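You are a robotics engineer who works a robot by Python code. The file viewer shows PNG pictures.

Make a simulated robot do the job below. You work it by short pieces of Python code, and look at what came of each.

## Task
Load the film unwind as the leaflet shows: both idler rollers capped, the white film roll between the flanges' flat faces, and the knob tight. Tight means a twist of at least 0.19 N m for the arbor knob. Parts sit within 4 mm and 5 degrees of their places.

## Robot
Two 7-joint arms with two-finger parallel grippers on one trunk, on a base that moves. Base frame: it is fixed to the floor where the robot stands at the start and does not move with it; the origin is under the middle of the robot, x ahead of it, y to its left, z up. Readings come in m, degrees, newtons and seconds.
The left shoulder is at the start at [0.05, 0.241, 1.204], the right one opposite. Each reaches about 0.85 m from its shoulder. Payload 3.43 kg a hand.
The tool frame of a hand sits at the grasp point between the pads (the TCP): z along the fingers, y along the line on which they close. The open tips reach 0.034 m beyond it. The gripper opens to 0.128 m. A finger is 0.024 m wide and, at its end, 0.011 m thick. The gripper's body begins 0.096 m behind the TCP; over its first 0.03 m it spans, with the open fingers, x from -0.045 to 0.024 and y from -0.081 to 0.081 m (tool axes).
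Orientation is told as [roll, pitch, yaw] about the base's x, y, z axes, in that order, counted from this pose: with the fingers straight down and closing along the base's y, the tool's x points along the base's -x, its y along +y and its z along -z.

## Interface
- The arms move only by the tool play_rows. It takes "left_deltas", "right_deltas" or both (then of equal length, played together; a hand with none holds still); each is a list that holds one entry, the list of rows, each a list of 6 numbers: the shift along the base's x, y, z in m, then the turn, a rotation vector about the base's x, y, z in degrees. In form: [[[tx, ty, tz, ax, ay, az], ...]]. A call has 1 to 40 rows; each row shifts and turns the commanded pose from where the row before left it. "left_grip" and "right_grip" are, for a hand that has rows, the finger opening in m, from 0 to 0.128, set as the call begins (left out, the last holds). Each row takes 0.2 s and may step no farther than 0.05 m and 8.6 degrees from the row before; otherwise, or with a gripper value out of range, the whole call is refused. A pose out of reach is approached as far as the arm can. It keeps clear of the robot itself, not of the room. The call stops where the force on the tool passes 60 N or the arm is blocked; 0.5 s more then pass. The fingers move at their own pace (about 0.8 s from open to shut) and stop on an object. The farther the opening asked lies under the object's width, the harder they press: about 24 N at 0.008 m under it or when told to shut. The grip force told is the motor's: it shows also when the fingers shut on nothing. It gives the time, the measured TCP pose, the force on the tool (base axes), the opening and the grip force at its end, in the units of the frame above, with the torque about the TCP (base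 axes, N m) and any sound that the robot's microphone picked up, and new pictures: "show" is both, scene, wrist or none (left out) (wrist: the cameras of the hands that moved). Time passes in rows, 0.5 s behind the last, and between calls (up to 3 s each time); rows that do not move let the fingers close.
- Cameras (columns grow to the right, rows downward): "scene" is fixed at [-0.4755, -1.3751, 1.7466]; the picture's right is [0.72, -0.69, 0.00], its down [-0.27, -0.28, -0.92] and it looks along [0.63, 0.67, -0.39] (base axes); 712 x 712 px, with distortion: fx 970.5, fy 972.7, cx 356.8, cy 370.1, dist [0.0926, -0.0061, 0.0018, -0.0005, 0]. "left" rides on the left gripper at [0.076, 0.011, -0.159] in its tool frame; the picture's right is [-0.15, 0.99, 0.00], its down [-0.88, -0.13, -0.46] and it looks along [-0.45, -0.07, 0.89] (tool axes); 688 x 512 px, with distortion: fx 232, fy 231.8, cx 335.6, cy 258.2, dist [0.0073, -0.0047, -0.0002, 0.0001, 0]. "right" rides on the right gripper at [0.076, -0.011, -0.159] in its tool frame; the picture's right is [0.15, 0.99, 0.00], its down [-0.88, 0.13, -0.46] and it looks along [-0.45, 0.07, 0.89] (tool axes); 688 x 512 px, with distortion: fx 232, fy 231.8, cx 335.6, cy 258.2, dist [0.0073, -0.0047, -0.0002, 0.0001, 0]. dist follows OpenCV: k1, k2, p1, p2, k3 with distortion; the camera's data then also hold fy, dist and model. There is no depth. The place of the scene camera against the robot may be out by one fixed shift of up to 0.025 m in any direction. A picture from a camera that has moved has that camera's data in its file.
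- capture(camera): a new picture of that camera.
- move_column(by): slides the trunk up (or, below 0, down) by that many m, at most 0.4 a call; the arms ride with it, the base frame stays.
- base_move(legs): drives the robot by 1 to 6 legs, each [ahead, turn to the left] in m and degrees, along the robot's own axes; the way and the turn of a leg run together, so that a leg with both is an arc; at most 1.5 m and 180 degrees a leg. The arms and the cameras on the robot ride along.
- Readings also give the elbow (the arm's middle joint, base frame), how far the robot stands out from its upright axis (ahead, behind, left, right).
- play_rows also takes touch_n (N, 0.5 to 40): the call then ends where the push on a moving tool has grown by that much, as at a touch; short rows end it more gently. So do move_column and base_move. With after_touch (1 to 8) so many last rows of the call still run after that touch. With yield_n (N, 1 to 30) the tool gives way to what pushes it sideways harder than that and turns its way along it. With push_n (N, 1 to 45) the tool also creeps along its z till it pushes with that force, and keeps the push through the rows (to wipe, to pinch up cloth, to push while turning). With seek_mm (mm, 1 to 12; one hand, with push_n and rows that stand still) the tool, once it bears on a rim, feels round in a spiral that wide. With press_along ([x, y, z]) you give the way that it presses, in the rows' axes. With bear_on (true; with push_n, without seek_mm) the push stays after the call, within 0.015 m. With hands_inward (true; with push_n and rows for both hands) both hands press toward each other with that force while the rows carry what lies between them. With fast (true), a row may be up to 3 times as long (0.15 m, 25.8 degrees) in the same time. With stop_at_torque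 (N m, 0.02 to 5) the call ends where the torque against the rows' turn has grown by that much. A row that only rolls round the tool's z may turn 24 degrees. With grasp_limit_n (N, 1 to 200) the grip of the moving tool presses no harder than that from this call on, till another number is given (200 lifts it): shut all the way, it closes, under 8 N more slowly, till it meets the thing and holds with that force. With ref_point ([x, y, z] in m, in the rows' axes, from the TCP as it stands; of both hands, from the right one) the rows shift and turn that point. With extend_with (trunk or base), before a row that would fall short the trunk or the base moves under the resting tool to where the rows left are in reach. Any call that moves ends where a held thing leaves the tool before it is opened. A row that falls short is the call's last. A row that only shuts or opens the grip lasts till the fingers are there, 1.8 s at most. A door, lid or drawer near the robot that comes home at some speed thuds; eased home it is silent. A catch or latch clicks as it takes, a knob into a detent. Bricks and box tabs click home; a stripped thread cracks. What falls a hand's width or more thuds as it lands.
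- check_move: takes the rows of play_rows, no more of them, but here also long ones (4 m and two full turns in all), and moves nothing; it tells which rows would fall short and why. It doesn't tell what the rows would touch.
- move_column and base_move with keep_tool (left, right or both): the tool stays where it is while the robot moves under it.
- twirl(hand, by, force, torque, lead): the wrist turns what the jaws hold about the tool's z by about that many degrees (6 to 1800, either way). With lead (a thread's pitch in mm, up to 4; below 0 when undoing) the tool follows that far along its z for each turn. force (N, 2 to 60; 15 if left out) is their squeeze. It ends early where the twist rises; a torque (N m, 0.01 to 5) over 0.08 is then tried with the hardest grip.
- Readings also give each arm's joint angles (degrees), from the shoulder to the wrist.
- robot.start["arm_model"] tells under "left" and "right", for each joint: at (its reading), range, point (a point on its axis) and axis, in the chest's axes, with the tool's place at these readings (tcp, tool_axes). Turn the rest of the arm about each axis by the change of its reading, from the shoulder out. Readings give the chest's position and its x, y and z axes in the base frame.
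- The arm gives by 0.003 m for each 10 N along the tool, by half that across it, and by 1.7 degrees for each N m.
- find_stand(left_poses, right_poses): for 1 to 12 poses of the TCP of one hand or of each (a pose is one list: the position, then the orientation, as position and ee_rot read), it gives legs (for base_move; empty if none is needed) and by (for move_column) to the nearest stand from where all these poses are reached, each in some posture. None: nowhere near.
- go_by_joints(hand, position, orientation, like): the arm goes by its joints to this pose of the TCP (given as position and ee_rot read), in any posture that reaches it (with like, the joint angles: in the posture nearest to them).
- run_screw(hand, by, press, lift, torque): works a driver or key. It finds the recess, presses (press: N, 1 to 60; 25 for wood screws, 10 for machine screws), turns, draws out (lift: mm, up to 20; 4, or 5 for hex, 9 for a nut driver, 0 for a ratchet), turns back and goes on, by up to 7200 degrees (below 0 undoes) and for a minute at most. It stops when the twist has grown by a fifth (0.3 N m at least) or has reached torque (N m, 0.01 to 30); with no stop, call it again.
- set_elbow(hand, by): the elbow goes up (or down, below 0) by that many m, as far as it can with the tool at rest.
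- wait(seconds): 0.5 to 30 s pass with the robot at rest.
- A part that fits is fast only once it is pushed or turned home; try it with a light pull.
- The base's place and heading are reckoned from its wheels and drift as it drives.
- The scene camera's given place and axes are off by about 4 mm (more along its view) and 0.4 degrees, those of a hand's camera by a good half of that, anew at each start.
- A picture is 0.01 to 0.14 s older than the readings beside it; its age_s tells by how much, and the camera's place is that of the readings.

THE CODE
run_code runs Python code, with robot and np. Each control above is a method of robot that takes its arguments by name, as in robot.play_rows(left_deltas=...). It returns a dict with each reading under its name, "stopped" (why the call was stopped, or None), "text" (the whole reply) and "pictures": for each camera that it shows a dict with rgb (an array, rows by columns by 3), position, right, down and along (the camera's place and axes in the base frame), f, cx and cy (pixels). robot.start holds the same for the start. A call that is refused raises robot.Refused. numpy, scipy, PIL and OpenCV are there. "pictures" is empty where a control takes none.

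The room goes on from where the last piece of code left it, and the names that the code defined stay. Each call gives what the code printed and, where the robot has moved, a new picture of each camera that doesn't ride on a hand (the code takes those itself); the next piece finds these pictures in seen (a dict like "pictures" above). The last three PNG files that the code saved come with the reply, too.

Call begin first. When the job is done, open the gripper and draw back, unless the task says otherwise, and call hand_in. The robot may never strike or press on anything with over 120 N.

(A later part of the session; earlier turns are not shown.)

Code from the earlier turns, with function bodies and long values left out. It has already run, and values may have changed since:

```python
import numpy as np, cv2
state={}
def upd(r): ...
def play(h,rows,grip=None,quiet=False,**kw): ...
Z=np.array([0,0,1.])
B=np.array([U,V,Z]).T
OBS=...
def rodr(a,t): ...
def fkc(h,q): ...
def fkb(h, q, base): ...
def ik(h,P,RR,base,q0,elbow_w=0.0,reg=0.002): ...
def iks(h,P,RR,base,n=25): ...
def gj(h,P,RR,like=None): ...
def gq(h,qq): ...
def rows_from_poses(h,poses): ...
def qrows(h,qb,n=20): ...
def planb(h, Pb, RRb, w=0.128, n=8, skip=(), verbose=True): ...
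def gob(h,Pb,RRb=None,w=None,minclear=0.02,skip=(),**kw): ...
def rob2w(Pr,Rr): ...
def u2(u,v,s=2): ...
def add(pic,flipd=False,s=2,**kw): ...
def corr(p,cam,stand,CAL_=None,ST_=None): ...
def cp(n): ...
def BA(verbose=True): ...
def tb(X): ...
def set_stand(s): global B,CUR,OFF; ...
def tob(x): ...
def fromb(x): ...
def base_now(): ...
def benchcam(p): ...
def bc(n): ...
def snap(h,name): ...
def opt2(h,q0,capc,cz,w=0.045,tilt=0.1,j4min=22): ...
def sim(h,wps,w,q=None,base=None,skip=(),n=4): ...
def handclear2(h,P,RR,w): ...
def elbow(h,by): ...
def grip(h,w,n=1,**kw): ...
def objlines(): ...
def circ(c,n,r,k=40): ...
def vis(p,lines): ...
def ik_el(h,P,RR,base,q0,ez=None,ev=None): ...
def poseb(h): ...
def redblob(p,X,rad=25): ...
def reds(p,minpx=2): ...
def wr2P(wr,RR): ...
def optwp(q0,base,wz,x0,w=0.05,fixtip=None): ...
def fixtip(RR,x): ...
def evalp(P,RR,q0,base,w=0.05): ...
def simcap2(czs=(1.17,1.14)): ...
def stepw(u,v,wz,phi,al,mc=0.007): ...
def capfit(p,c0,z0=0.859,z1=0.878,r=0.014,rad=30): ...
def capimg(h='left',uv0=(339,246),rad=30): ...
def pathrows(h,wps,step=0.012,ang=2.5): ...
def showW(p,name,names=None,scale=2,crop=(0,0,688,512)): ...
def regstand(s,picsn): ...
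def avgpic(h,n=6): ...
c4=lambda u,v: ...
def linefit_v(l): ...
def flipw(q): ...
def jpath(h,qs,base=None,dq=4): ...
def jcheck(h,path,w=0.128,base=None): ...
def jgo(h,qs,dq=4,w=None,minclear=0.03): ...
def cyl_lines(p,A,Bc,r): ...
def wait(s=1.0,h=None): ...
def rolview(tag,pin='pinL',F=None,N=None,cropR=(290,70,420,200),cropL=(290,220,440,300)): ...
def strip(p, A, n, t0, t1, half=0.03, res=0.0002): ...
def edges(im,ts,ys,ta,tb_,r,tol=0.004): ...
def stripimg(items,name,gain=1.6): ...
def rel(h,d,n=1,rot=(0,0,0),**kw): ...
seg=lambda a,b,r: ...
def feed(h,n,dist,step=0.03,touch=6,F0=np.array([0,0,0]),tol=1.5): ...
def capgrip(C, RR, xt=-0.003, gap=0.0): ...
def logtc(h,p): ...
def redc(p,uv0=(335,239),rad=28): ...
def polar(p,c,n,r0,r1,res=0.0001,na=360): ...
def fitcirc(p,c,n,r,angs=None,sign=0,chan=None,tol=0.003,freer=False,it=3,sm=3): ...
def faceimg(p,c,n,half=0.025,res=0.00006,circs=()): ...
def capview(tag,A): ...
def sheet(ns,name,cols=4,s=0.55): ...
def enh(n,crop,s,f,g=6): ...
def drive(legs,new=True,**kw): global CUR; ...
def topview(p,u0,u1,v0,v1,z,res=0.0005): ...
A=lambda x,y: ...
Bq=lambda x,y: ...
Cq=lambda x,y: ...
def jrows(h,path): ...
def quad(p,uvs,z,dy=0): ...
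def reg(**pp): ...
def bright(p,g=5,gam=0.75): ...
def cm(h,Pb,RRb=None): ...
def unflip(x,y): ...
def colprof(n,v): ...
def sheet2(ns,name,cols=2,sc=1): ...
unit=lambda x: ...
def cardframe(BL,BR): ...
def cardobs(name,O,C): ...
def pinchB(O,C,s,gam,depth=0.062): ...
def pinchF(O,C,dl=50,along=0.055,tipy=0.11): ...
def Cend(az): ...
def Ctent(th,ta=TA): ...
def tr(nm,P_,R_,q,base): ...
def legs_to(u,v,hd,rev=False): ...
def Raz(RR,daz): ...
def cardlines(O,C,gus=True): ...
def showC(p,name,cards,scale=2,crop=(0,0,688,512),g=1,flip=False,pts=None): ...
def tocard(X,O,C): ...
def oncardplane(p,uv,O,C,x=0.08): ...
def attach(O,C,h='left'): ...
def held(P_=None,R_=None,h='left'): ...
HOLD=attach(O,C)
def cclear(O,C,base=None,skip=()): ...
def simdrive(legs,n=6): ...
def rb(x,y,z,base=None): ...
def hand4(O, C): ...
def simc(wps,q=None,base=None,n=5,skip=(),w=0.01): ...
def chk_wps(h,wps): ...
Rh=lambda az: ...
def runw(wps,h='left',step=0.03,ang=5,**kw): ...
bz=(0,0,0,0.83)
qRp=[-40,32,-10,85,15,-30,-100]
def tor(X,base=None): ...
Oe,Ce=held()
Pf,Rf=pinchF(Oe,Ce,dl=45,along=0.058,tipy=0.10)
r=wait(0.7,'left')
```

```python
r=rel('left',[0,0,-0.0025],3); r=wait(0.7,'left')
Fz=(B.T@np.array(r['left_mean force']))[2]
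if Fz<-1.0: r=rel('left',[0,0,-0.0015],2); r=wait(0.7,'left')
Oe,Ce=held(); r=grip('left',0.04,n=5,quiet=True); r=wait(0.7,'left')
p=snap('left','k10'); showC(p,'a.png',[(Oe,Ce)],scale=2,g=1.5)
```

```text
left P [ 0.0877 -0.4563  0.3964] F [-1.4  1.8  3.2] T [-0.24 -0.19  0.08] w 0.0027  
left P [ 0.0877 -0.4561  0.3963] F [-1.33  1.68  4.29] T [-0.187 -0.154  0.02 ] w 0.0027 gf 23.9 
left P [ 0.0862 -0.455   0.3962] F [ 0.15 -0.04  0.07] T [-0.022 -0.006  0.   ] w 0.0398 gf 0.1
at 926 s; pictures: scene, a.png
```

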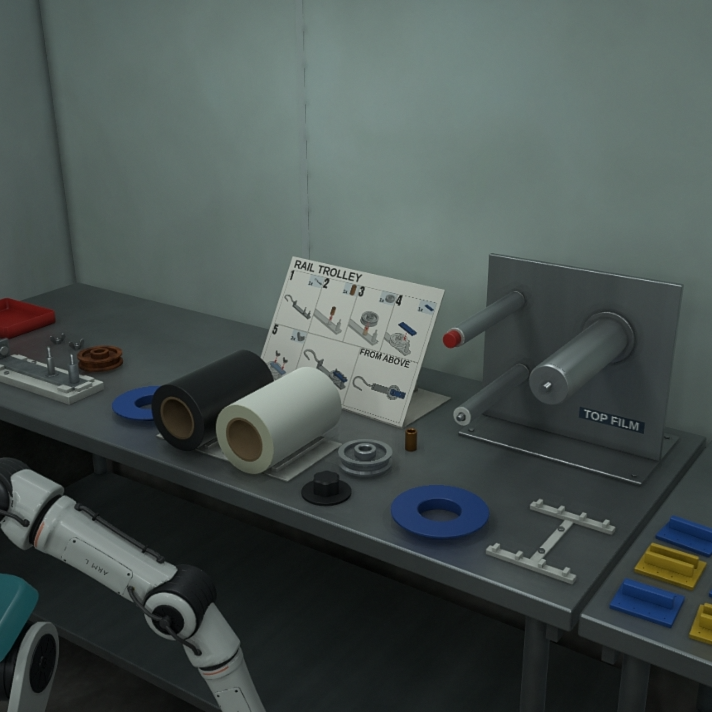

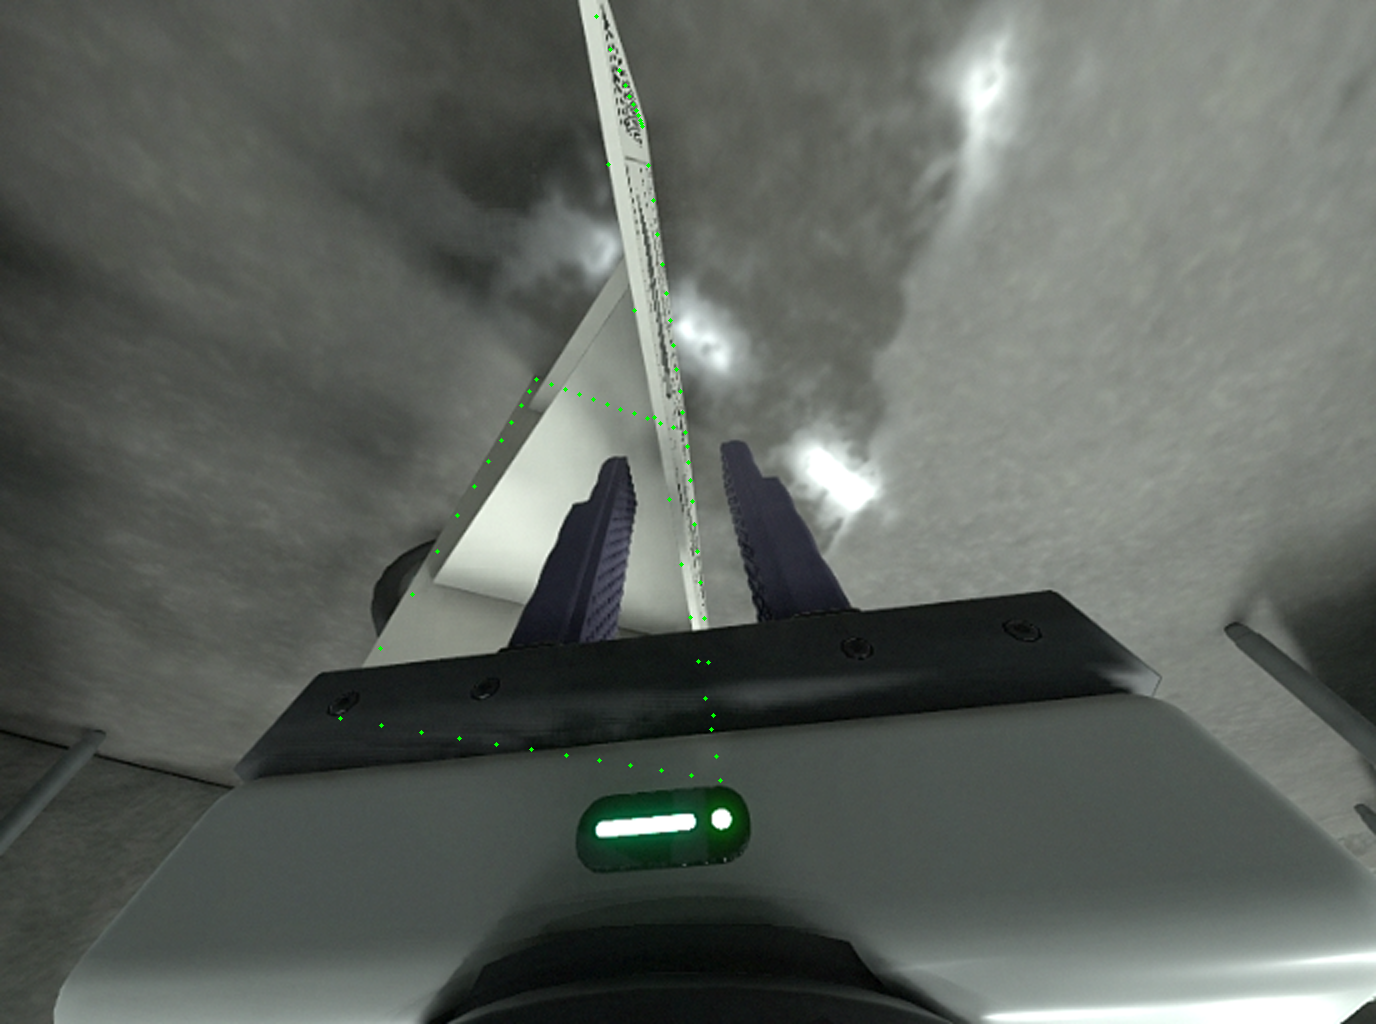

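```python
def upright(O,C):
    az=np.degrees(np.arctan2(C[1,1],C[0,1])); return O.copy(),Cend(az)
Oe,Ce=upright(Oe,Ce); print(Oe); HOLD_B=HOLD; HOLD=None; cardobs('film',Oe,Ce)
r=rel('left',-poseb('left')[1][:,2]*0.12,6)
Pf,Rf=pinchF(Oe,Ce,dl=45,along=0.058,tipy=0.10); b=base_now()
qf,e,a=ik('left',Pf+[0,0,0.12],Rf,b,np.array([15,55,-80,75,70,-70,2.])); print(e,np.round(qf))
print(jcheck('left',jpath('left',[state['left_joint angles'],qf]),0.04))
r=jgo('left',[qf],minclear=0.025); p=snap('left','k11'); showC(p,'a.png',[(Oe,Ce)],scale=2,g=1.5)
```

```text
[-0.0374 -0.3435  0.4255]
left P [ 0.1009 -0.4688  0.5137] F [ 0.9  0.2 -0.7] T [-0.04 -0.    0.  ] w 0.0398  
3.274830352261518e-06 [ 21.  67. -76.  89.  75. -83.  16.]
(0.003, 'filmB', 'tip', array([ 22.,  72., -84.,  85.,  56., -59.,  19.]))
jplan 28 (0.003, 'filmB', 'tip', array([ 22.,  72., -84.,  85.,  56., -59.,  19.]))
Traceback (most recent call last):
  File "code221", line 8, in <module>
    r=jgo('left',[qf],minclear=0.025); p=snap('left','k11'); showC(p,'a.png',[(Oe,Ce)],scale=2,g=1.5)
  File "code115", line 10, in jgo
    if wc[0]<minclear: raise RuntimeError('plan')
                       ^^^^^^^^^^^^^^^^^^^^^^^^^^
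RuntimeError: plan
at 929 s; pictures: scene
```

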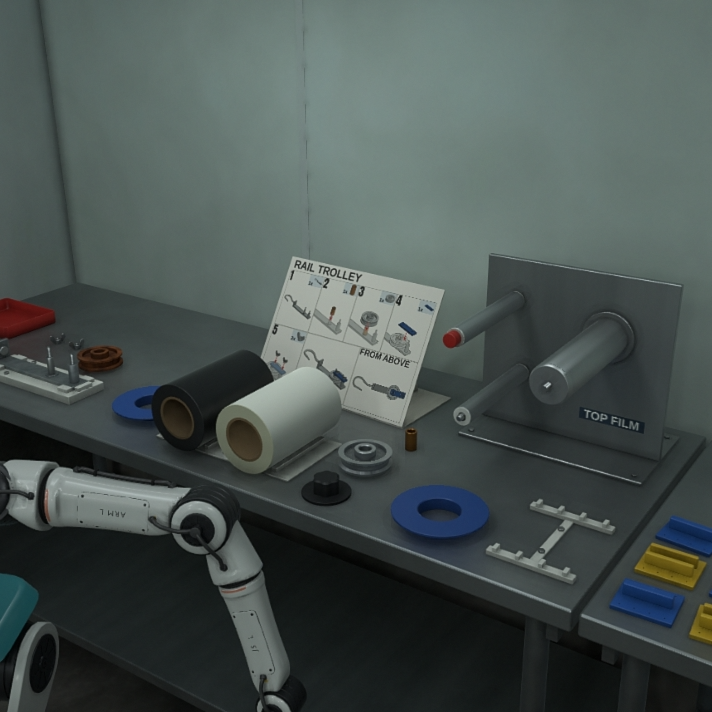

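```python
def col(by,**kw):
    r=robot.move_column(by=float(by),**kw); upd(r); print('col',np.round(base_now(),4),r.get('stopped') or '', 'SHORT' if 'out of reach' in r['text'] else ''); return r
col(0.08); r=jgo('left',[qf],minclear=0.04); col(-0.08)
r=gob('left',Pf+[0,0,0.085],Rf,quiet=True,minclear=0.01)
p=snap('left','k11'); showC(p,'a.png',[(Oe,Ce)],scale=2,g=1.5)
```

```text
col [  -0.0838    0.1348 -152.8631    1.1214]  
jplan 28 (0.082, 'filmB', 'tip', array([ 24.,  73., -86.,  85.,  53., -55.,  20.]))
   [ 37.  68. -98.  89.  80. -77.  18.] elb [ 0.039  -0.3874  1.0112] [('filmF', 0.136, 'tip'), ('filmB', 0.149, 'tip'), ('table', 0.343, 'elbow')]
col [  -0.0828    0.1344 -152.8631    1.0434]  
plan: worst (0.026, 'filmF', 'tip', 1.0) err 0.0 0.0   [ 34.  62. -97.  80.  81. -74.  14.] elb [ 0.024  -0.3781  0.9051] [('filmF', 0.026, 'tip'), ('filmB', 0.056, 'finger'), ('table', 0.332, 'elbow')]
   [ 33.  62. -97.  80.  81. -74.  14.] elb [ 0.0254 -0.3776  0.9045] [('filmF', 0.025, 'tip'), ('filmB', 0.057, 'finger'), ('table', 0.33, 'elbow')]
at 938 s; pictures: scene, a.png
```

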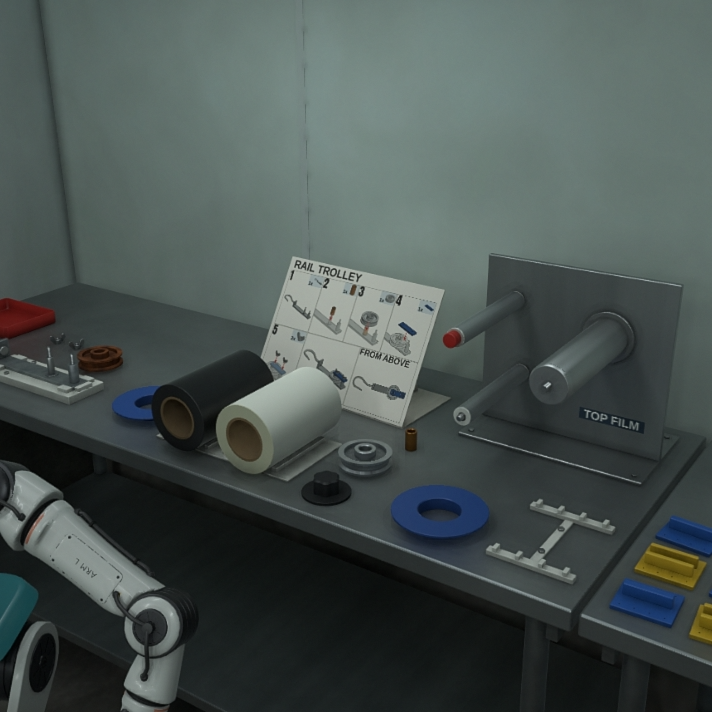

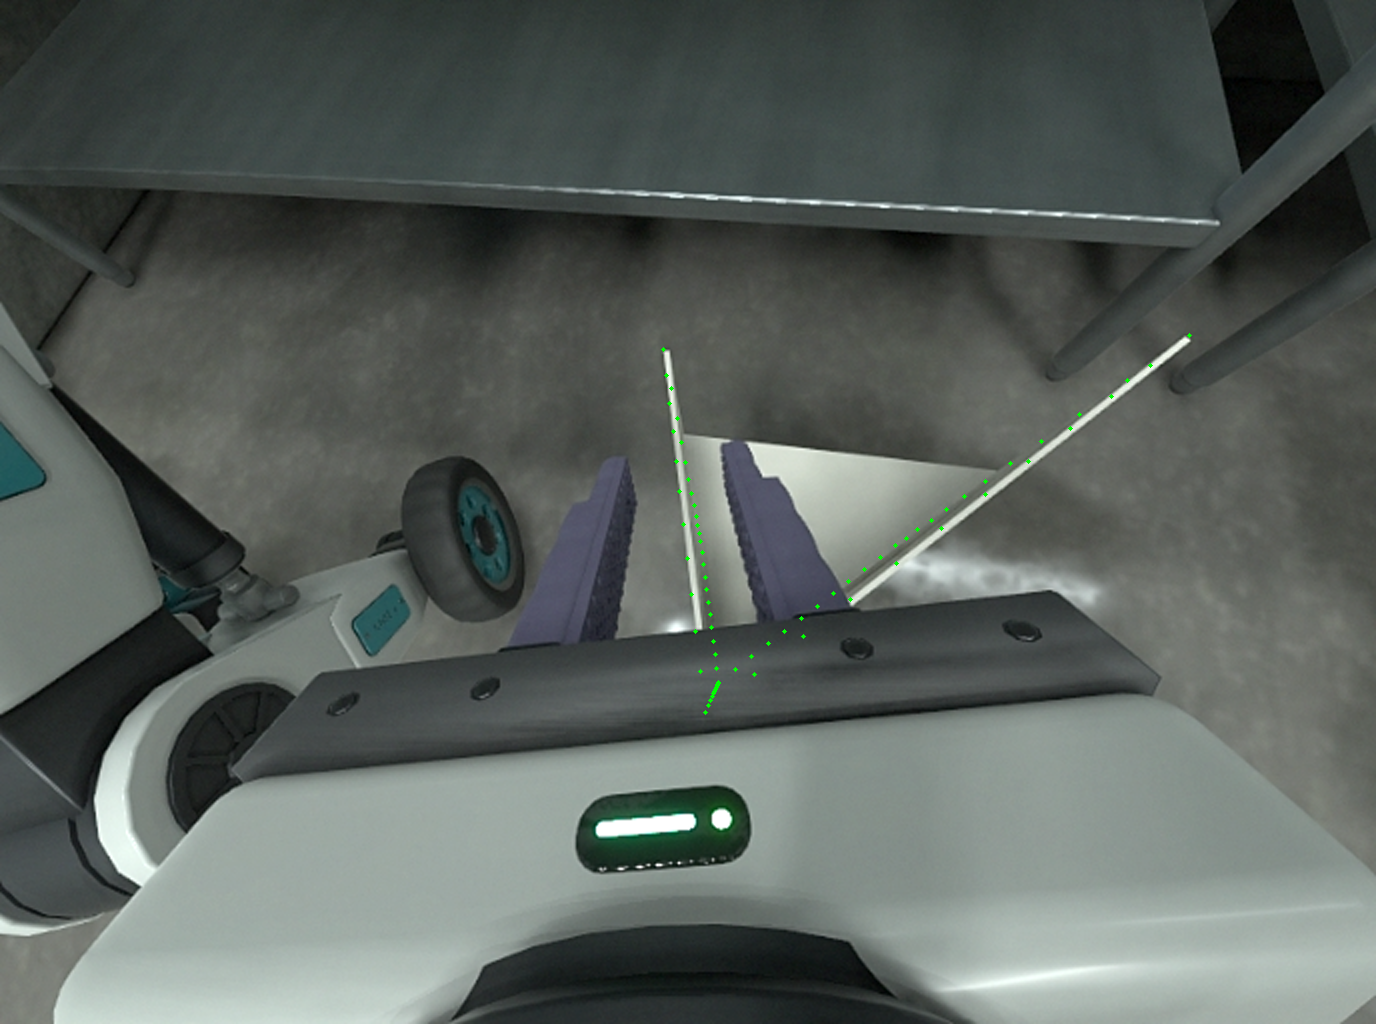

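```python
r=grip('left',0.022,n=3,quiet=True)
r=rel('left',Pf+Ce[:,2]*0.001-poseb('left')[0],12,touch_n=2.5)
if not r['stopped']:
    r=grip('left',0.0,n=6,quiet=True); r=wait(0.7,'left'); HOLD=attach(Oe,Ce)
    for k in ('filmB','filmF'): OBS.pop(k,None)
p=snap('left','k12'); showC(p,'a.png',[(Oe,Ce)],scale=2,g=1.5)
hd=base_now()[2]; Ct=Ctent(hd); lat=rodr(Z,np.radians(hd))@np.array([0,1.,0])
def Cp(a): return rodr(lat,np.radians(a))@Ct
wps=[hand4(Oe+[0,0,0.06],Ce)]+[hand4(rb(x,0.46,z),Cp(a)) for a,x,z in ((68,0.2,0.50),(45,0.24,0.50),(22,0.27,0.46),(0,0.30,0.42))]
simc(wps); chk_wps('left',wps)
```

```text
left P [ 0.0343 -0.3196  0.3921] F [-0.3  0.4  0. ] T [-0.01  0.02  0.01] w 0.0217  
left P [ 0.034  -0.3194  0.392 ] F [ 0.35 -0.48  0.05] T [-0.02   0.004  0.1  ] w 0.003 gf 23.9 
[ 0.034 -0.319  0.452] card ('floor', 0.017) arm ('table', 0.338) e 0.0 [ 31.  58. -96.  74.  81. -72.  12.] elb [ 0.02 -0.37  0.89]
[-0.006 -0.33   0.441] card ('floor', 0.04) arm ('table', 0.297) e 0.0 [ 25.  69. -90.  83.  86. -48.  19.] elb [ 0.06 -0.38  0.93]
[-0.066 -0.36   0.424] card ('floor', 0.041) arm ('table', 0.286) e 0.0 [ 21.  71. -88.  85.  70. -23.  29.] elb [ 0.07 -0.38  0.93]
[-0.122 -0.389  0.379] card ('floor', 0.078) arm ('table', 0.257) e 0.0 [ -3.  58. -58.  70.  37.  -4.  43.] elb [ 0.1  -0.33  0.86]
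[-0.175 -0.416  0.346] card ('floor', 0.147) arm ('table', 0.256) e 0.0 [  0.  37. -50.  36.  30.  27.  36.] elb [ 0.05 -0.26  0.79]
every row is in reach
at 946 s; pictures: scene, a.png
```

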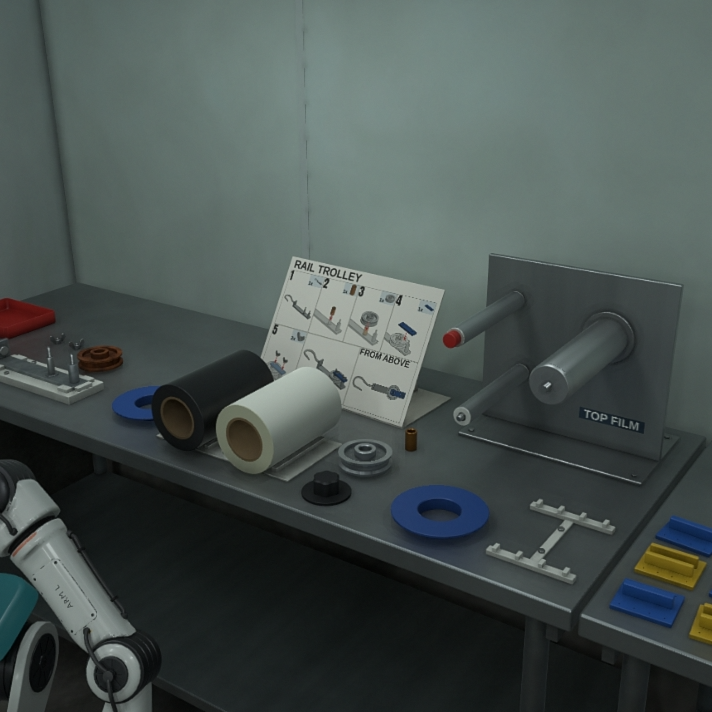

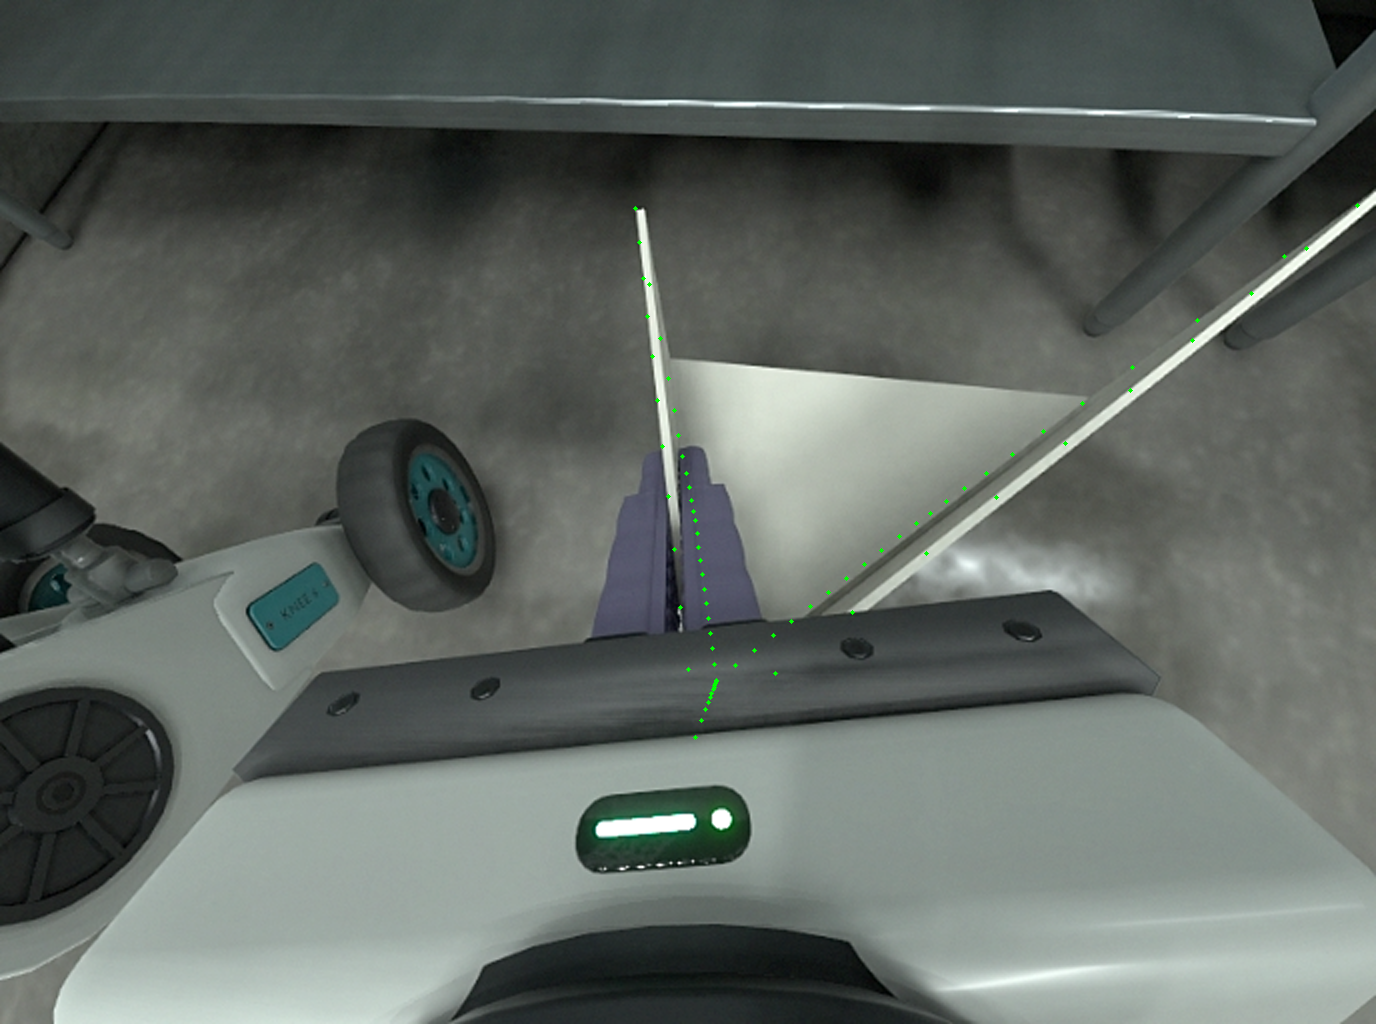

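```python
wps=[hand4(Oe+[0,0,0.08],Ce)]+[hand4(rb(x,0.46,z),Cp(a)) for a,x,z in ((68,0.2,0.53),(45,0.24,0.53),(22,0.27,0.47),(0,0.28,0.42))]
runw(wps[:1]); r=wait(0.5,'left'); runw(wps[1:]); r=wait(0.5,'left')
p=snap('left','k13'); showC(p,'a.png',[held()],scale=2,g=1.5,flip=True); print(tor(held()[0]),held()[1])
```

```text
[ 33.  61. -97.  79.  81. -73.  14.] elb [ 0.0221 -0.377   0.9025] [('table', 0.333, 'elbow'), ('knob', 0.366, 'elbow')]
left P [ 0.0335 -0.3198  0.4718] F [ 0.1   0.17 -2.64] T [ 0.181  0.124 -0.03 ] w 0.003 gf 23.6 
   [ 28.  74. -92.  90.  85. -49.  22.] elb [ 0.071  -0.3856  0.9509] [('table', 0.294, 'elbow'), ('knob', 0.327, 'elbow')]
   [ 24.  76. -90.  93.  67. -26.  33.] elb [ 0.0823 -0.3836  0.957 ] [('table', 0.284, 'elbow'), ('knob', 0.317, 'elbow')]
   [ -4.  60. -58.  73.  20.  -4.  61.] elb [ 0.1018 -0.3338  0.8737] [('table', 0.254, 'elbow'), ('knob', 0.284, 'elbow')]
   [ -7.  34. -32.  38.   7.  26.  44.] elb [ 0.0684 -0.2436  0.7801] [('table', 0.297, 'elbow'), ('floor', 0.311, 'tip')]
left P [-0.1588 -0.4111  0.3466] F [-0.2   0.3  -2.86] T [ 0.428 -0.339  0.02 ] w 0.003 gf 23.9 
[0.2814 0.4636 0.421 ] [[-0.8902 -0.0674  0.4506]
 [-0.4556  0.132  -0.8803]
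 [-0.0002 -0.989  -0.1482]]
at 955 s; pictures: scene, a.png
```

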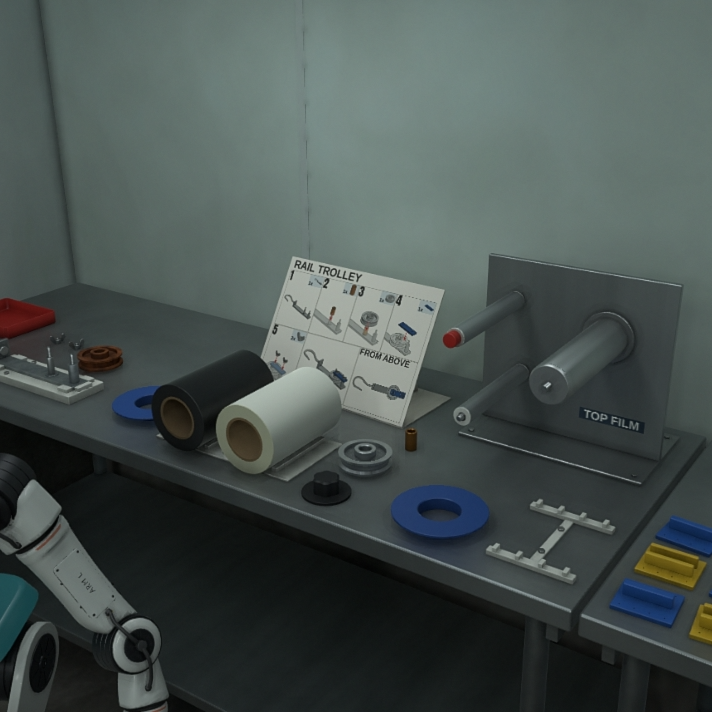

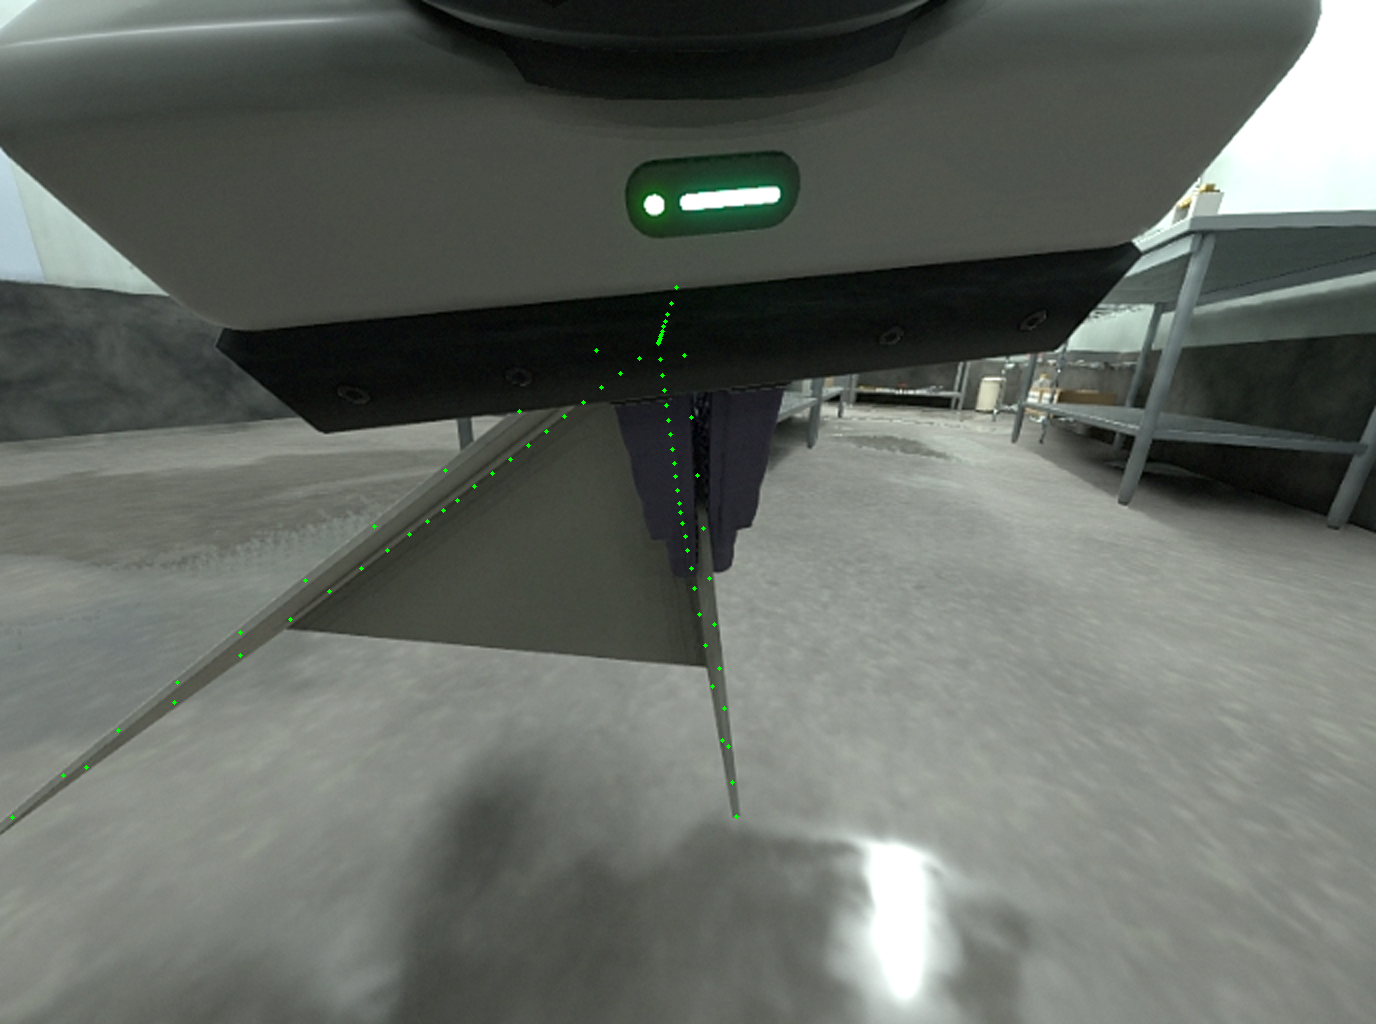

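```python
runw([hand4(rb(0.23,0.435,0.425),Ct)]); col(-0.21); print(held()[0]); r0=wait(0.7,'left')
r=rel('left',[0,0,0.195-held()[0][2]],8); r=wait(0.7,'left'); print(held()[0])
for i in range(3):
    r=rel('left',[0,0,-0.0025],2); r=wait(0.6,'left')
    if (B.T@np.array(r['left_mean force']))[2]>-0.8: break
print(held()[0],state['left_joint angles'])
```

```text
[-20.  33. -23.  50.  10.  23.  36.] elb [ 0.1181 -0.2156  0.7879] [('table', 0.247, 'elbow'), ('white', 0.287, 'elbow')]
col [  -0.0838    0.1336 -152.8668    0.8322]  
[-0.0914 -0.3569  0.215 ]
left P [-0.1272 -0.3603  0.1412] F [-0.15 -0.03 -2.71] T [ 0.402 -0.364 -0.03 ] w 0.003 gf 24.0 
left P [-0.1279 -0.361   0.1189] F [ 0.6 -0.1 -2.4] T [ 0.35 -0.21  0.02] w 0.003  
left P [-0.1275 -0.3607  0.1185] F [-0.03  0.09 -2.74] T [ 0.358 -0.283  0.03 ] w 0.003 gf 24.3 
[-0.092  -0.3563  0.1927]
left P [-0.1272 -0.362   0.1174] F [-0.1  0.5 -1.7] T [ 0.34 -0.18  0.01] w 0.003  
left P [-0.1269 -0.3616  0.1174] F [-0.22 -0.19 -2.32] T [ 0.321 -0.172  0.01 ] w 0.003 gf 24.1 
left P [-0.1278 -0.3604  0.1171] F [ 1.  -1.   1.7] T [ 0.22  0.08 -0.03] w 0.003  
left P [-0.1279 -0.3603  0.1171] F [1.04 0.05 2.63] T [0.174 0.095 0.   ] w 0.003 gf 23.8 
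[-0.0918 -0.3557  0.1911] [-12.4, 29.9, -28.4, 37.0, 11.3, 30.0, 34.9]
at 965 s; pictures: scene
```

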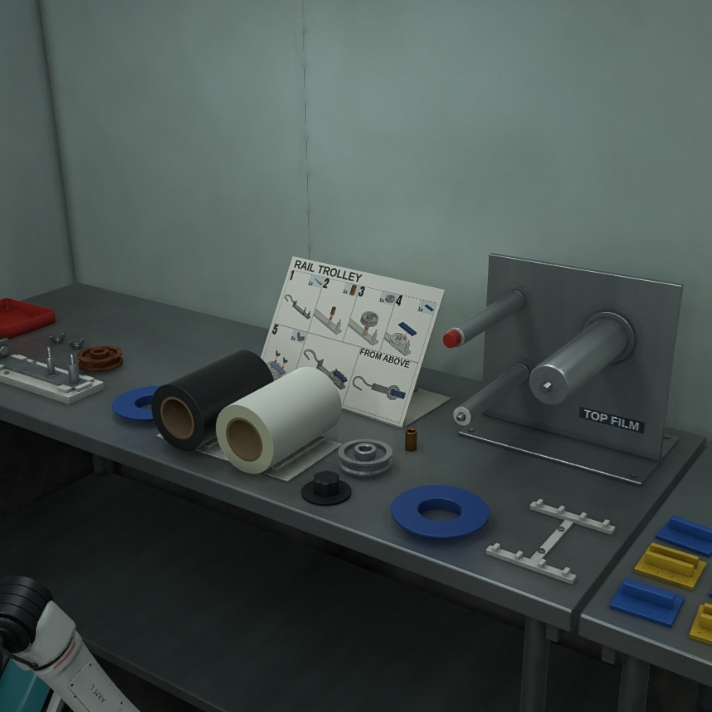

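```python
fw=Ct[:,0]; F0=np.array([-0.05,0.05,-2.8])
for s in (1,-1,1,-1):
    r=play('left',[[*map(float,B@fw*0.004*s),0,0,0]]*7,quiet=True); F=B.T@np.array(r['left_wrist_force'])-F0
    r=robot.wait(seconds=0.5); upd(r); F2=B.T@np.array(r['left_mean force'])-F0
    print(s,'along',round(F@fw,2),'N',round(F[2],2),'| later',round(F2@fw,2),round(F2[2],2),'mu',round(-s*(F@fw)/F[2],2),round(-s*(F2@fw)/F2[2],2),np.round(B.T@np.array(r['left_ft_torque']),2))
```

```text
1 along -0.82 N 5.0 | later -0.97 5.09 mu 0.16 0.19 [ 0.51 -0.42 -0.02]
-1 along 3.38 N 5.1 | later 1.75 6.15 mu 0.66 0.29 [ 0.37 -0.21  0.04]
1 along -3.79 N 6.7 | later -3.06 7.94 mu 0.57 0.39 [ 0.31 -0.02 -0.03]
-1 along -0.47 N 3.5 | later -0.3 2.8 mu -0.13 -0.11 [0.32 0.   0.06]
at 974 s; pictures: scene
```

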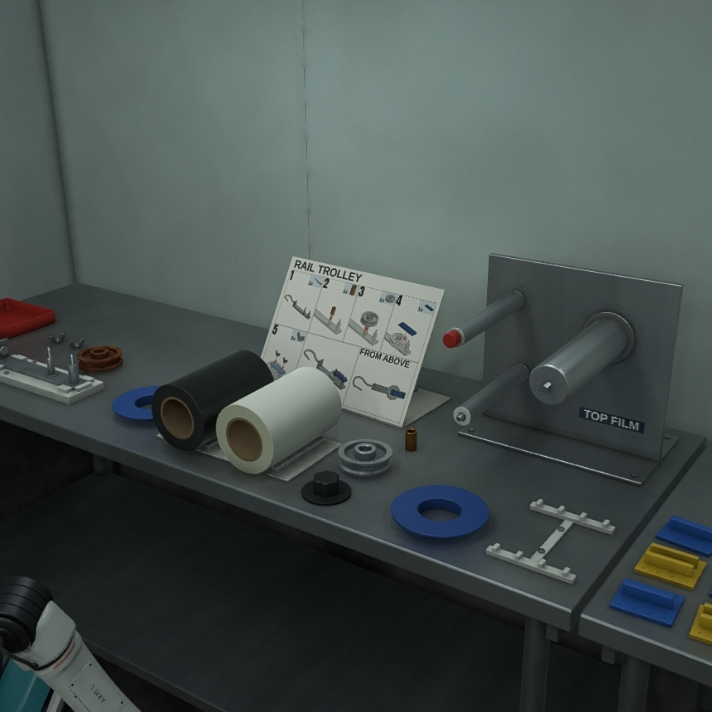

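```python
r=rel('left',[0,0,0.03],4); col(0.21)
OBS['leg']=lambda X:np.where(X[:,2]<0.86,np.minimum(np.hypot(X[:,0]-0.48,X[:,1]+0.752),np.hypot(X[:,0]-0.48,X[:,1]+0.93))-0.022,1)
wps=[hand4(rb(x,y,z),Cp(a)) for a,x,y,z in ((22,0.27,0.46,0.48),(45,0.24,0.46,0.53),(68,0.2,0.45,0.53),(85,0.17,0.42,0.52))]
simc(wps); runw(wps)
r=robot.set_elbow(hand='right',by=-0.05); upd(r); print(state['right_joint angles'],state['stands out'])
b=base_now(); lg=[[0.25,0],[0,60.3],[0.517,0],[0,77.6]]; simdrive(lg,3)
```

```text
left P [-0.126  -0.3605  0.1447] F [-0.9 -0.4 -3.5] T [ 0.39 -0.34 -0.01] w 0.003  
col [  -0.0829    0.1339 -152.8631    1.0402]  
[-0.122 -0.389  0.399] card ('floor', 0.149) arm ('table', 0.221) e 0.0 [ -8.  62. -53.  77.  33.  -7.  47.] elb [ 0.11 -0.33  0.88]
[-0.066 -0.361  0.454] card ('floor', 0.1) arm ('table', 0.25) e 0.0 [  6.  76. -68.  93.  67. -30.  29.] elb [ 0.1  -0.37  0.95]
[-0.011 -0.321  0.471] card ('floor', 0.07) arm ('table', 0.265) e 0.0 [ 10.  73. -69.  92.  79. -55.  23.] elb [ 0.09 -0.37  0.94]
[ 0.015 -0.274  0.48 ] card ('floor', 0.07) arm ('table', 0.273) e 0.0 [ 14.  66. -71.  88.  82. -72.  25.] elb [ 0.07 -0.37  0.9 ]
   [ -6.  62. -55.  76.  31.  -6.  50.] elb [ 0.1096 -0.336   0.8781] [('table', 0.247, 'elbow'), ('knob', 0.276, 'elbow')]
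   [ 26.  76. -92.  93.  67. -24.  34.] elb [ 0.0818 -0.3846  0.9575] [('table', 0.285, 'elbow'), ('knob', 0.318, 'elbow')]
   [ 29.  74. -92.  91.  84. -49.  23.] elb [ 0.0703 -0.3857  0.9486] [('table', 0.294, 'elbow'), ('knob', 0.327, 'elbow')]
   [ 30.  67. -93.  88.  88. -65.  26.] elb [ 0.0476 -0.381   0.9199] [('table', 0.31, 'elbow'), ('knob', 0.343, 'elbow')]
[-41.5, 24.7, -0.9, 85.6, 19.6, -31.9, -114.9] [0.301, 0.28, 0.577, 0.474]
[  -0.16    0.1  -152.86] [('floor', 0.085), ('body', 0.14)] L table 0.38 R floor 0.31
[  -0.23    0.06 -152.86] [('floor', 0.085), ('body', 0.14)] L floor 0.45 R floor 0.31
[  -0.31    0.02 -152.86] [('floor', 0.085), ('body', 0.14)] L floor 0.45 R floor 0.31
[  -0.31    0.02 -132.76] [('floor', 0.085), ('body', 0.14)] L table 0.37 R floor 0.31
[  -0.31    0.02 -112.66] [('floor', 0.085), ('body', 0.14)] L table 0.24 R floor 0.31
[ -0.31   0.02 -92.56] [('floor', 0.085), ('shelf', 0.119)] L table 0.16 R floor 0.31
[ -0.31  -0.15 -92.56] [('floor', 0.085), ('shelf', 0.127)] L table 0.17 R floor 0.31
[ -0.32  -0.32 -92.56] [('floor', 0.085), ('shelf', 0.134)] L table 0.18 R cut 0.21
[ -0.33  -0.5  -92.56] [('floor', 0.085), ('body', 0.14)] L table 0.19 R cut 0.18
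[ -0.33  -0.5  -66.7 ] [('floor', 0.085), ('body', 0.14)] L table 0.18 R cut 0.22
[ -0.33  -0.5  -40.83] [('floor', 0.085), ('body', 0.14)] L table 0.26 R cut 0.28
[ -0.33  -0.5  -14.96] [('floor', 0.085), ('body', 0.14)] L table 0.38 R floor 0.31
at 989 s; pictures: scene
```

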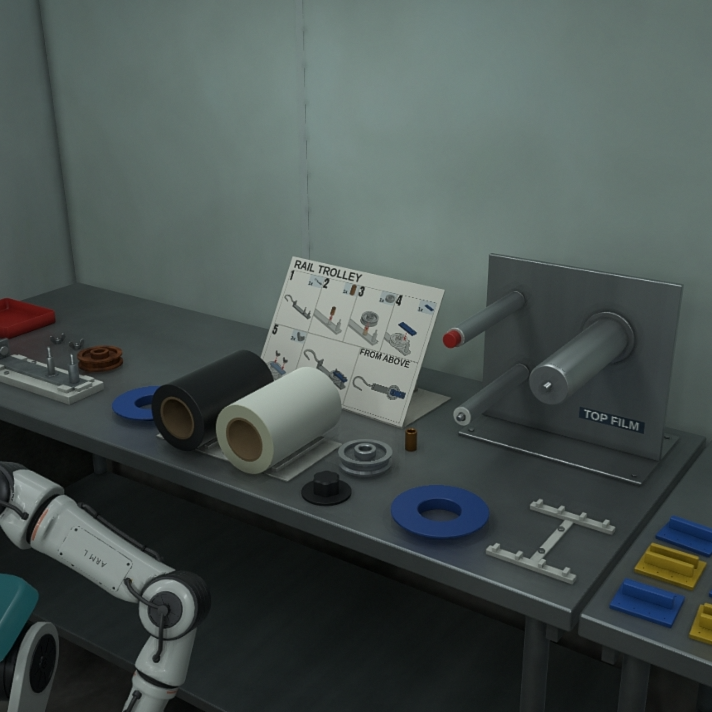

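```python
r=drive(lg+[[-0.09,0]])
def tentposes():
    global Ct,lat,hd
    hd=base_now()[2]; Ct=Ctent(hd); lat=rodr(Z,np.radians(hd))@np.array([0,1.,0])
tentposes()
wps=[hand4(rb(x,y,z),Cp(a)) for a,x,y,z in ((68,0.2,0.45,0.53),(45,0.24,0.46,0.53),(22,0.26,0.46,0.47),(0,0.23,0.435,0.43))]
simc(wps); runw(wps); p=snap('left','k14'); showC(p,'a.png',[held()],scale=2,g=1.5,flip=True,pts=[[1.066,-0.265,0.01],[0.48,-0.752,0],[1.06,-0.74,0]])
```

```text
stand 30 [ -0.4233  -0.4744 -17.513    1.0414] None  [0.302, 0.28, 0.576, 0.473]
[-0.155 -0.1    0.471] card ('floor', 0.07) arm ('floor', 0.434) e 0.0 [ 28.  74. -91.  91.  83. -50.  24.] elb [-0.17  0.    0.95]
[-0.087 -0.111  0.454] card ('floor', 0.071) arm ('floor', 0.418) e 0.0 [ 24.  76. -90.  93.  68. -25.  32.] elb [-0.18  0.01  0.96]
[-0.038 -0.127  0.389] card ('floor', 0.104) arm ('floor', 0.351) e 0.0 [ -8.  60. -54.  75.  27.  -5.  53.] elb [-0.24 -0.01  0.87]
[-0.045 -0.15   0.356] card ('shelf', 0.067) arm ('floor', 0.321) e 0.0 [-21.  35. -24.  54.  14.  22.  33.] elb [-0.32 -0.07  0.79]
   [ 28.  74. -90.  91.  83. -50.  24.] elb [-0.1686  0.0041  0.9474] [('floor', 0.435, 'tip'), ('table', 0.451, 'wrist')]
   [ 23.  76. -88.  92.  69. -25.  31.] elb [-0.1786  0.0116  0.9548] [('floor', 0.418, 'tip'), ('table', 0.466, 'wrist')]
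   [ -8.  60. -55.  75.  18.  -5.  62.] elb [-0.2358 -0.0074  0.8727] [('floor', 0.351, 'tip'), ('shelf', 0.489, 'tip')]
   [-22.  32. -18.  54.  -0.  21.  42.] elb [-0.3329 -0.0807  0.789 ] [('floor', 0.323, 'tip'), ('shelf', 0.482, 'tip')]
at 1008 s; pictures: scene, a.png
```

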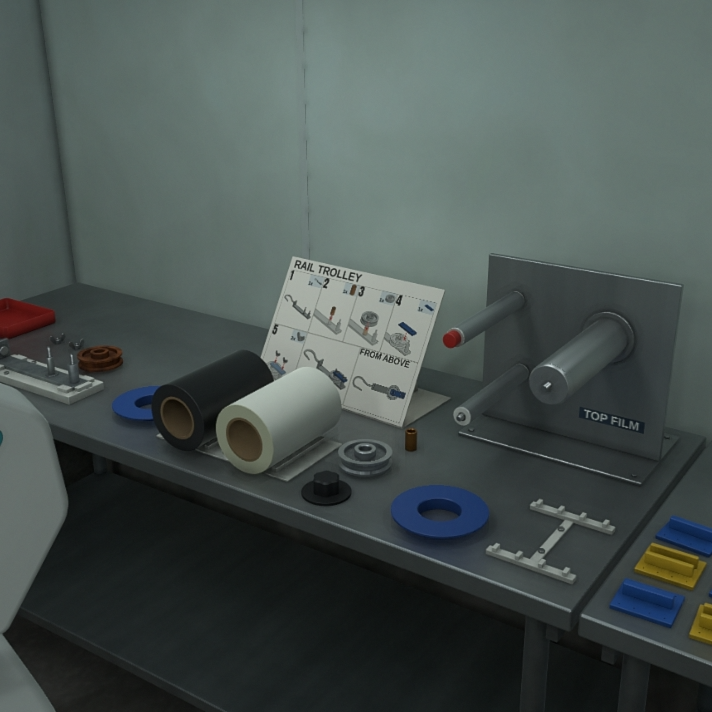

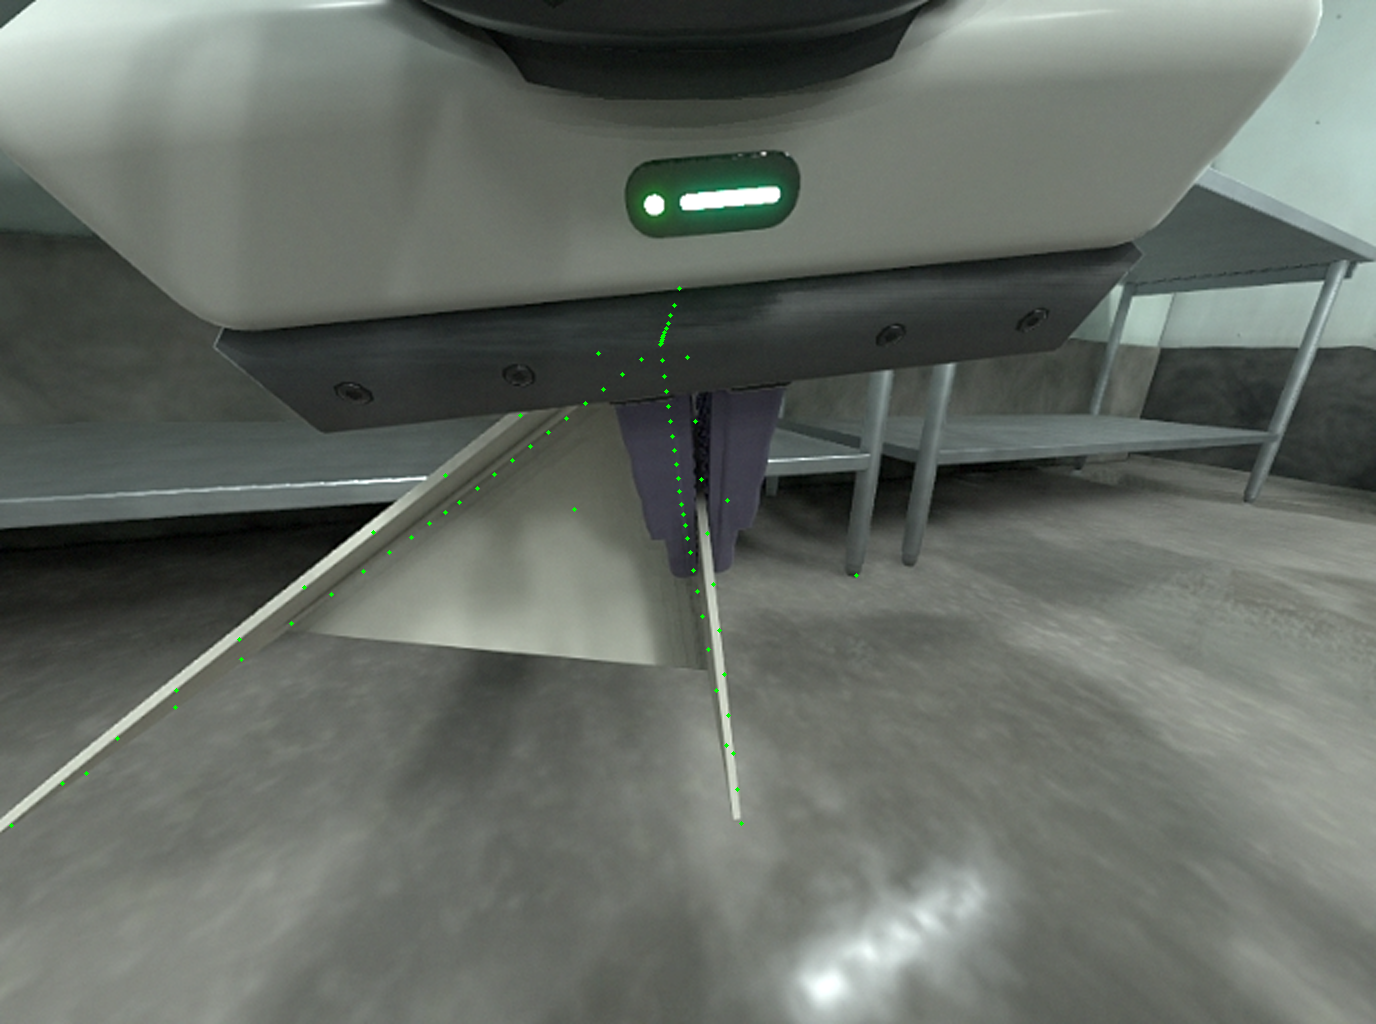

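```python
r=drive([[0,-15-base_now()[2]]]); col(0.832-base_now()[3]); tentposes()
O_,C_=held(); print(O_,C_[:,0])
dB=np.array([np.cos(np.radians(-15)),np.sin(np.radians(-15)),0]); OBf=np.array([0.682,-0.316,0.191]); nB=np.array([-dB[1],dB[0],0])
tgt=O_-nB*((O_-OBf)@nB); tgt[2]=0.204; runw([hand4(tgt,Ctent(-15))]); print(held()[0],tor(held()[0])); r=wait(0.5,'left')
r=drive([[0.25,0]],touch_n=4); print(held()[0],cclear(*held())); r=wait(0.5,'left')
p=snap('left','k15'); showC(p,'a.png',[held()],scale=2,g=1.5,flip=True,pts=[[1.066,-0.265,0.01],[0.48,-0.752,0],[1.06,-0.74,0]])
```

```text
stand 31 [ -0.4237  -0.4743 -14.8939   1.0414] None  [0.297, 0.28, 0.504, 0.473]
col [ -0.4242  -0.4735 -14.9168   0.8329]  
[-0.0888 -0.1135  0.2218] [ 0.9643 -0.265   0.    ]
   [-17.  31. -22.  45.   3.  26.  40.] elb [-0.333  -0.0891  0.5699] [('floor', 0.096, 'tip'), ('shelf', 0.505, 'tip')]
[-0.09   -0.1095  0.2035] [0.2292 0.4378 0.2035]
left P [-0.061  -0.1298  0.1293] F [ 0.19  0.11 -2.78] T [-0.111  0.526  0.03 ] w 0.003 gf 24.1 
stand 32 [ -0.1797  -0.5387 -14.8422   0.8307] None  [0.296, 0.28, 0.508, 0.474]
[ 0.1548 -0.1743  0.2042] [('floor', 0.016), ('shelf', 0.031), ('body', 0.174)]
left P [ 0.1823 -0.1942  0.1288] F [ 0.02  0.11 -2.65] T [-0.061  0.566  0.   ] w 0.003 gf 23.5
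at 1019 s; pictures: scene, a.png
```

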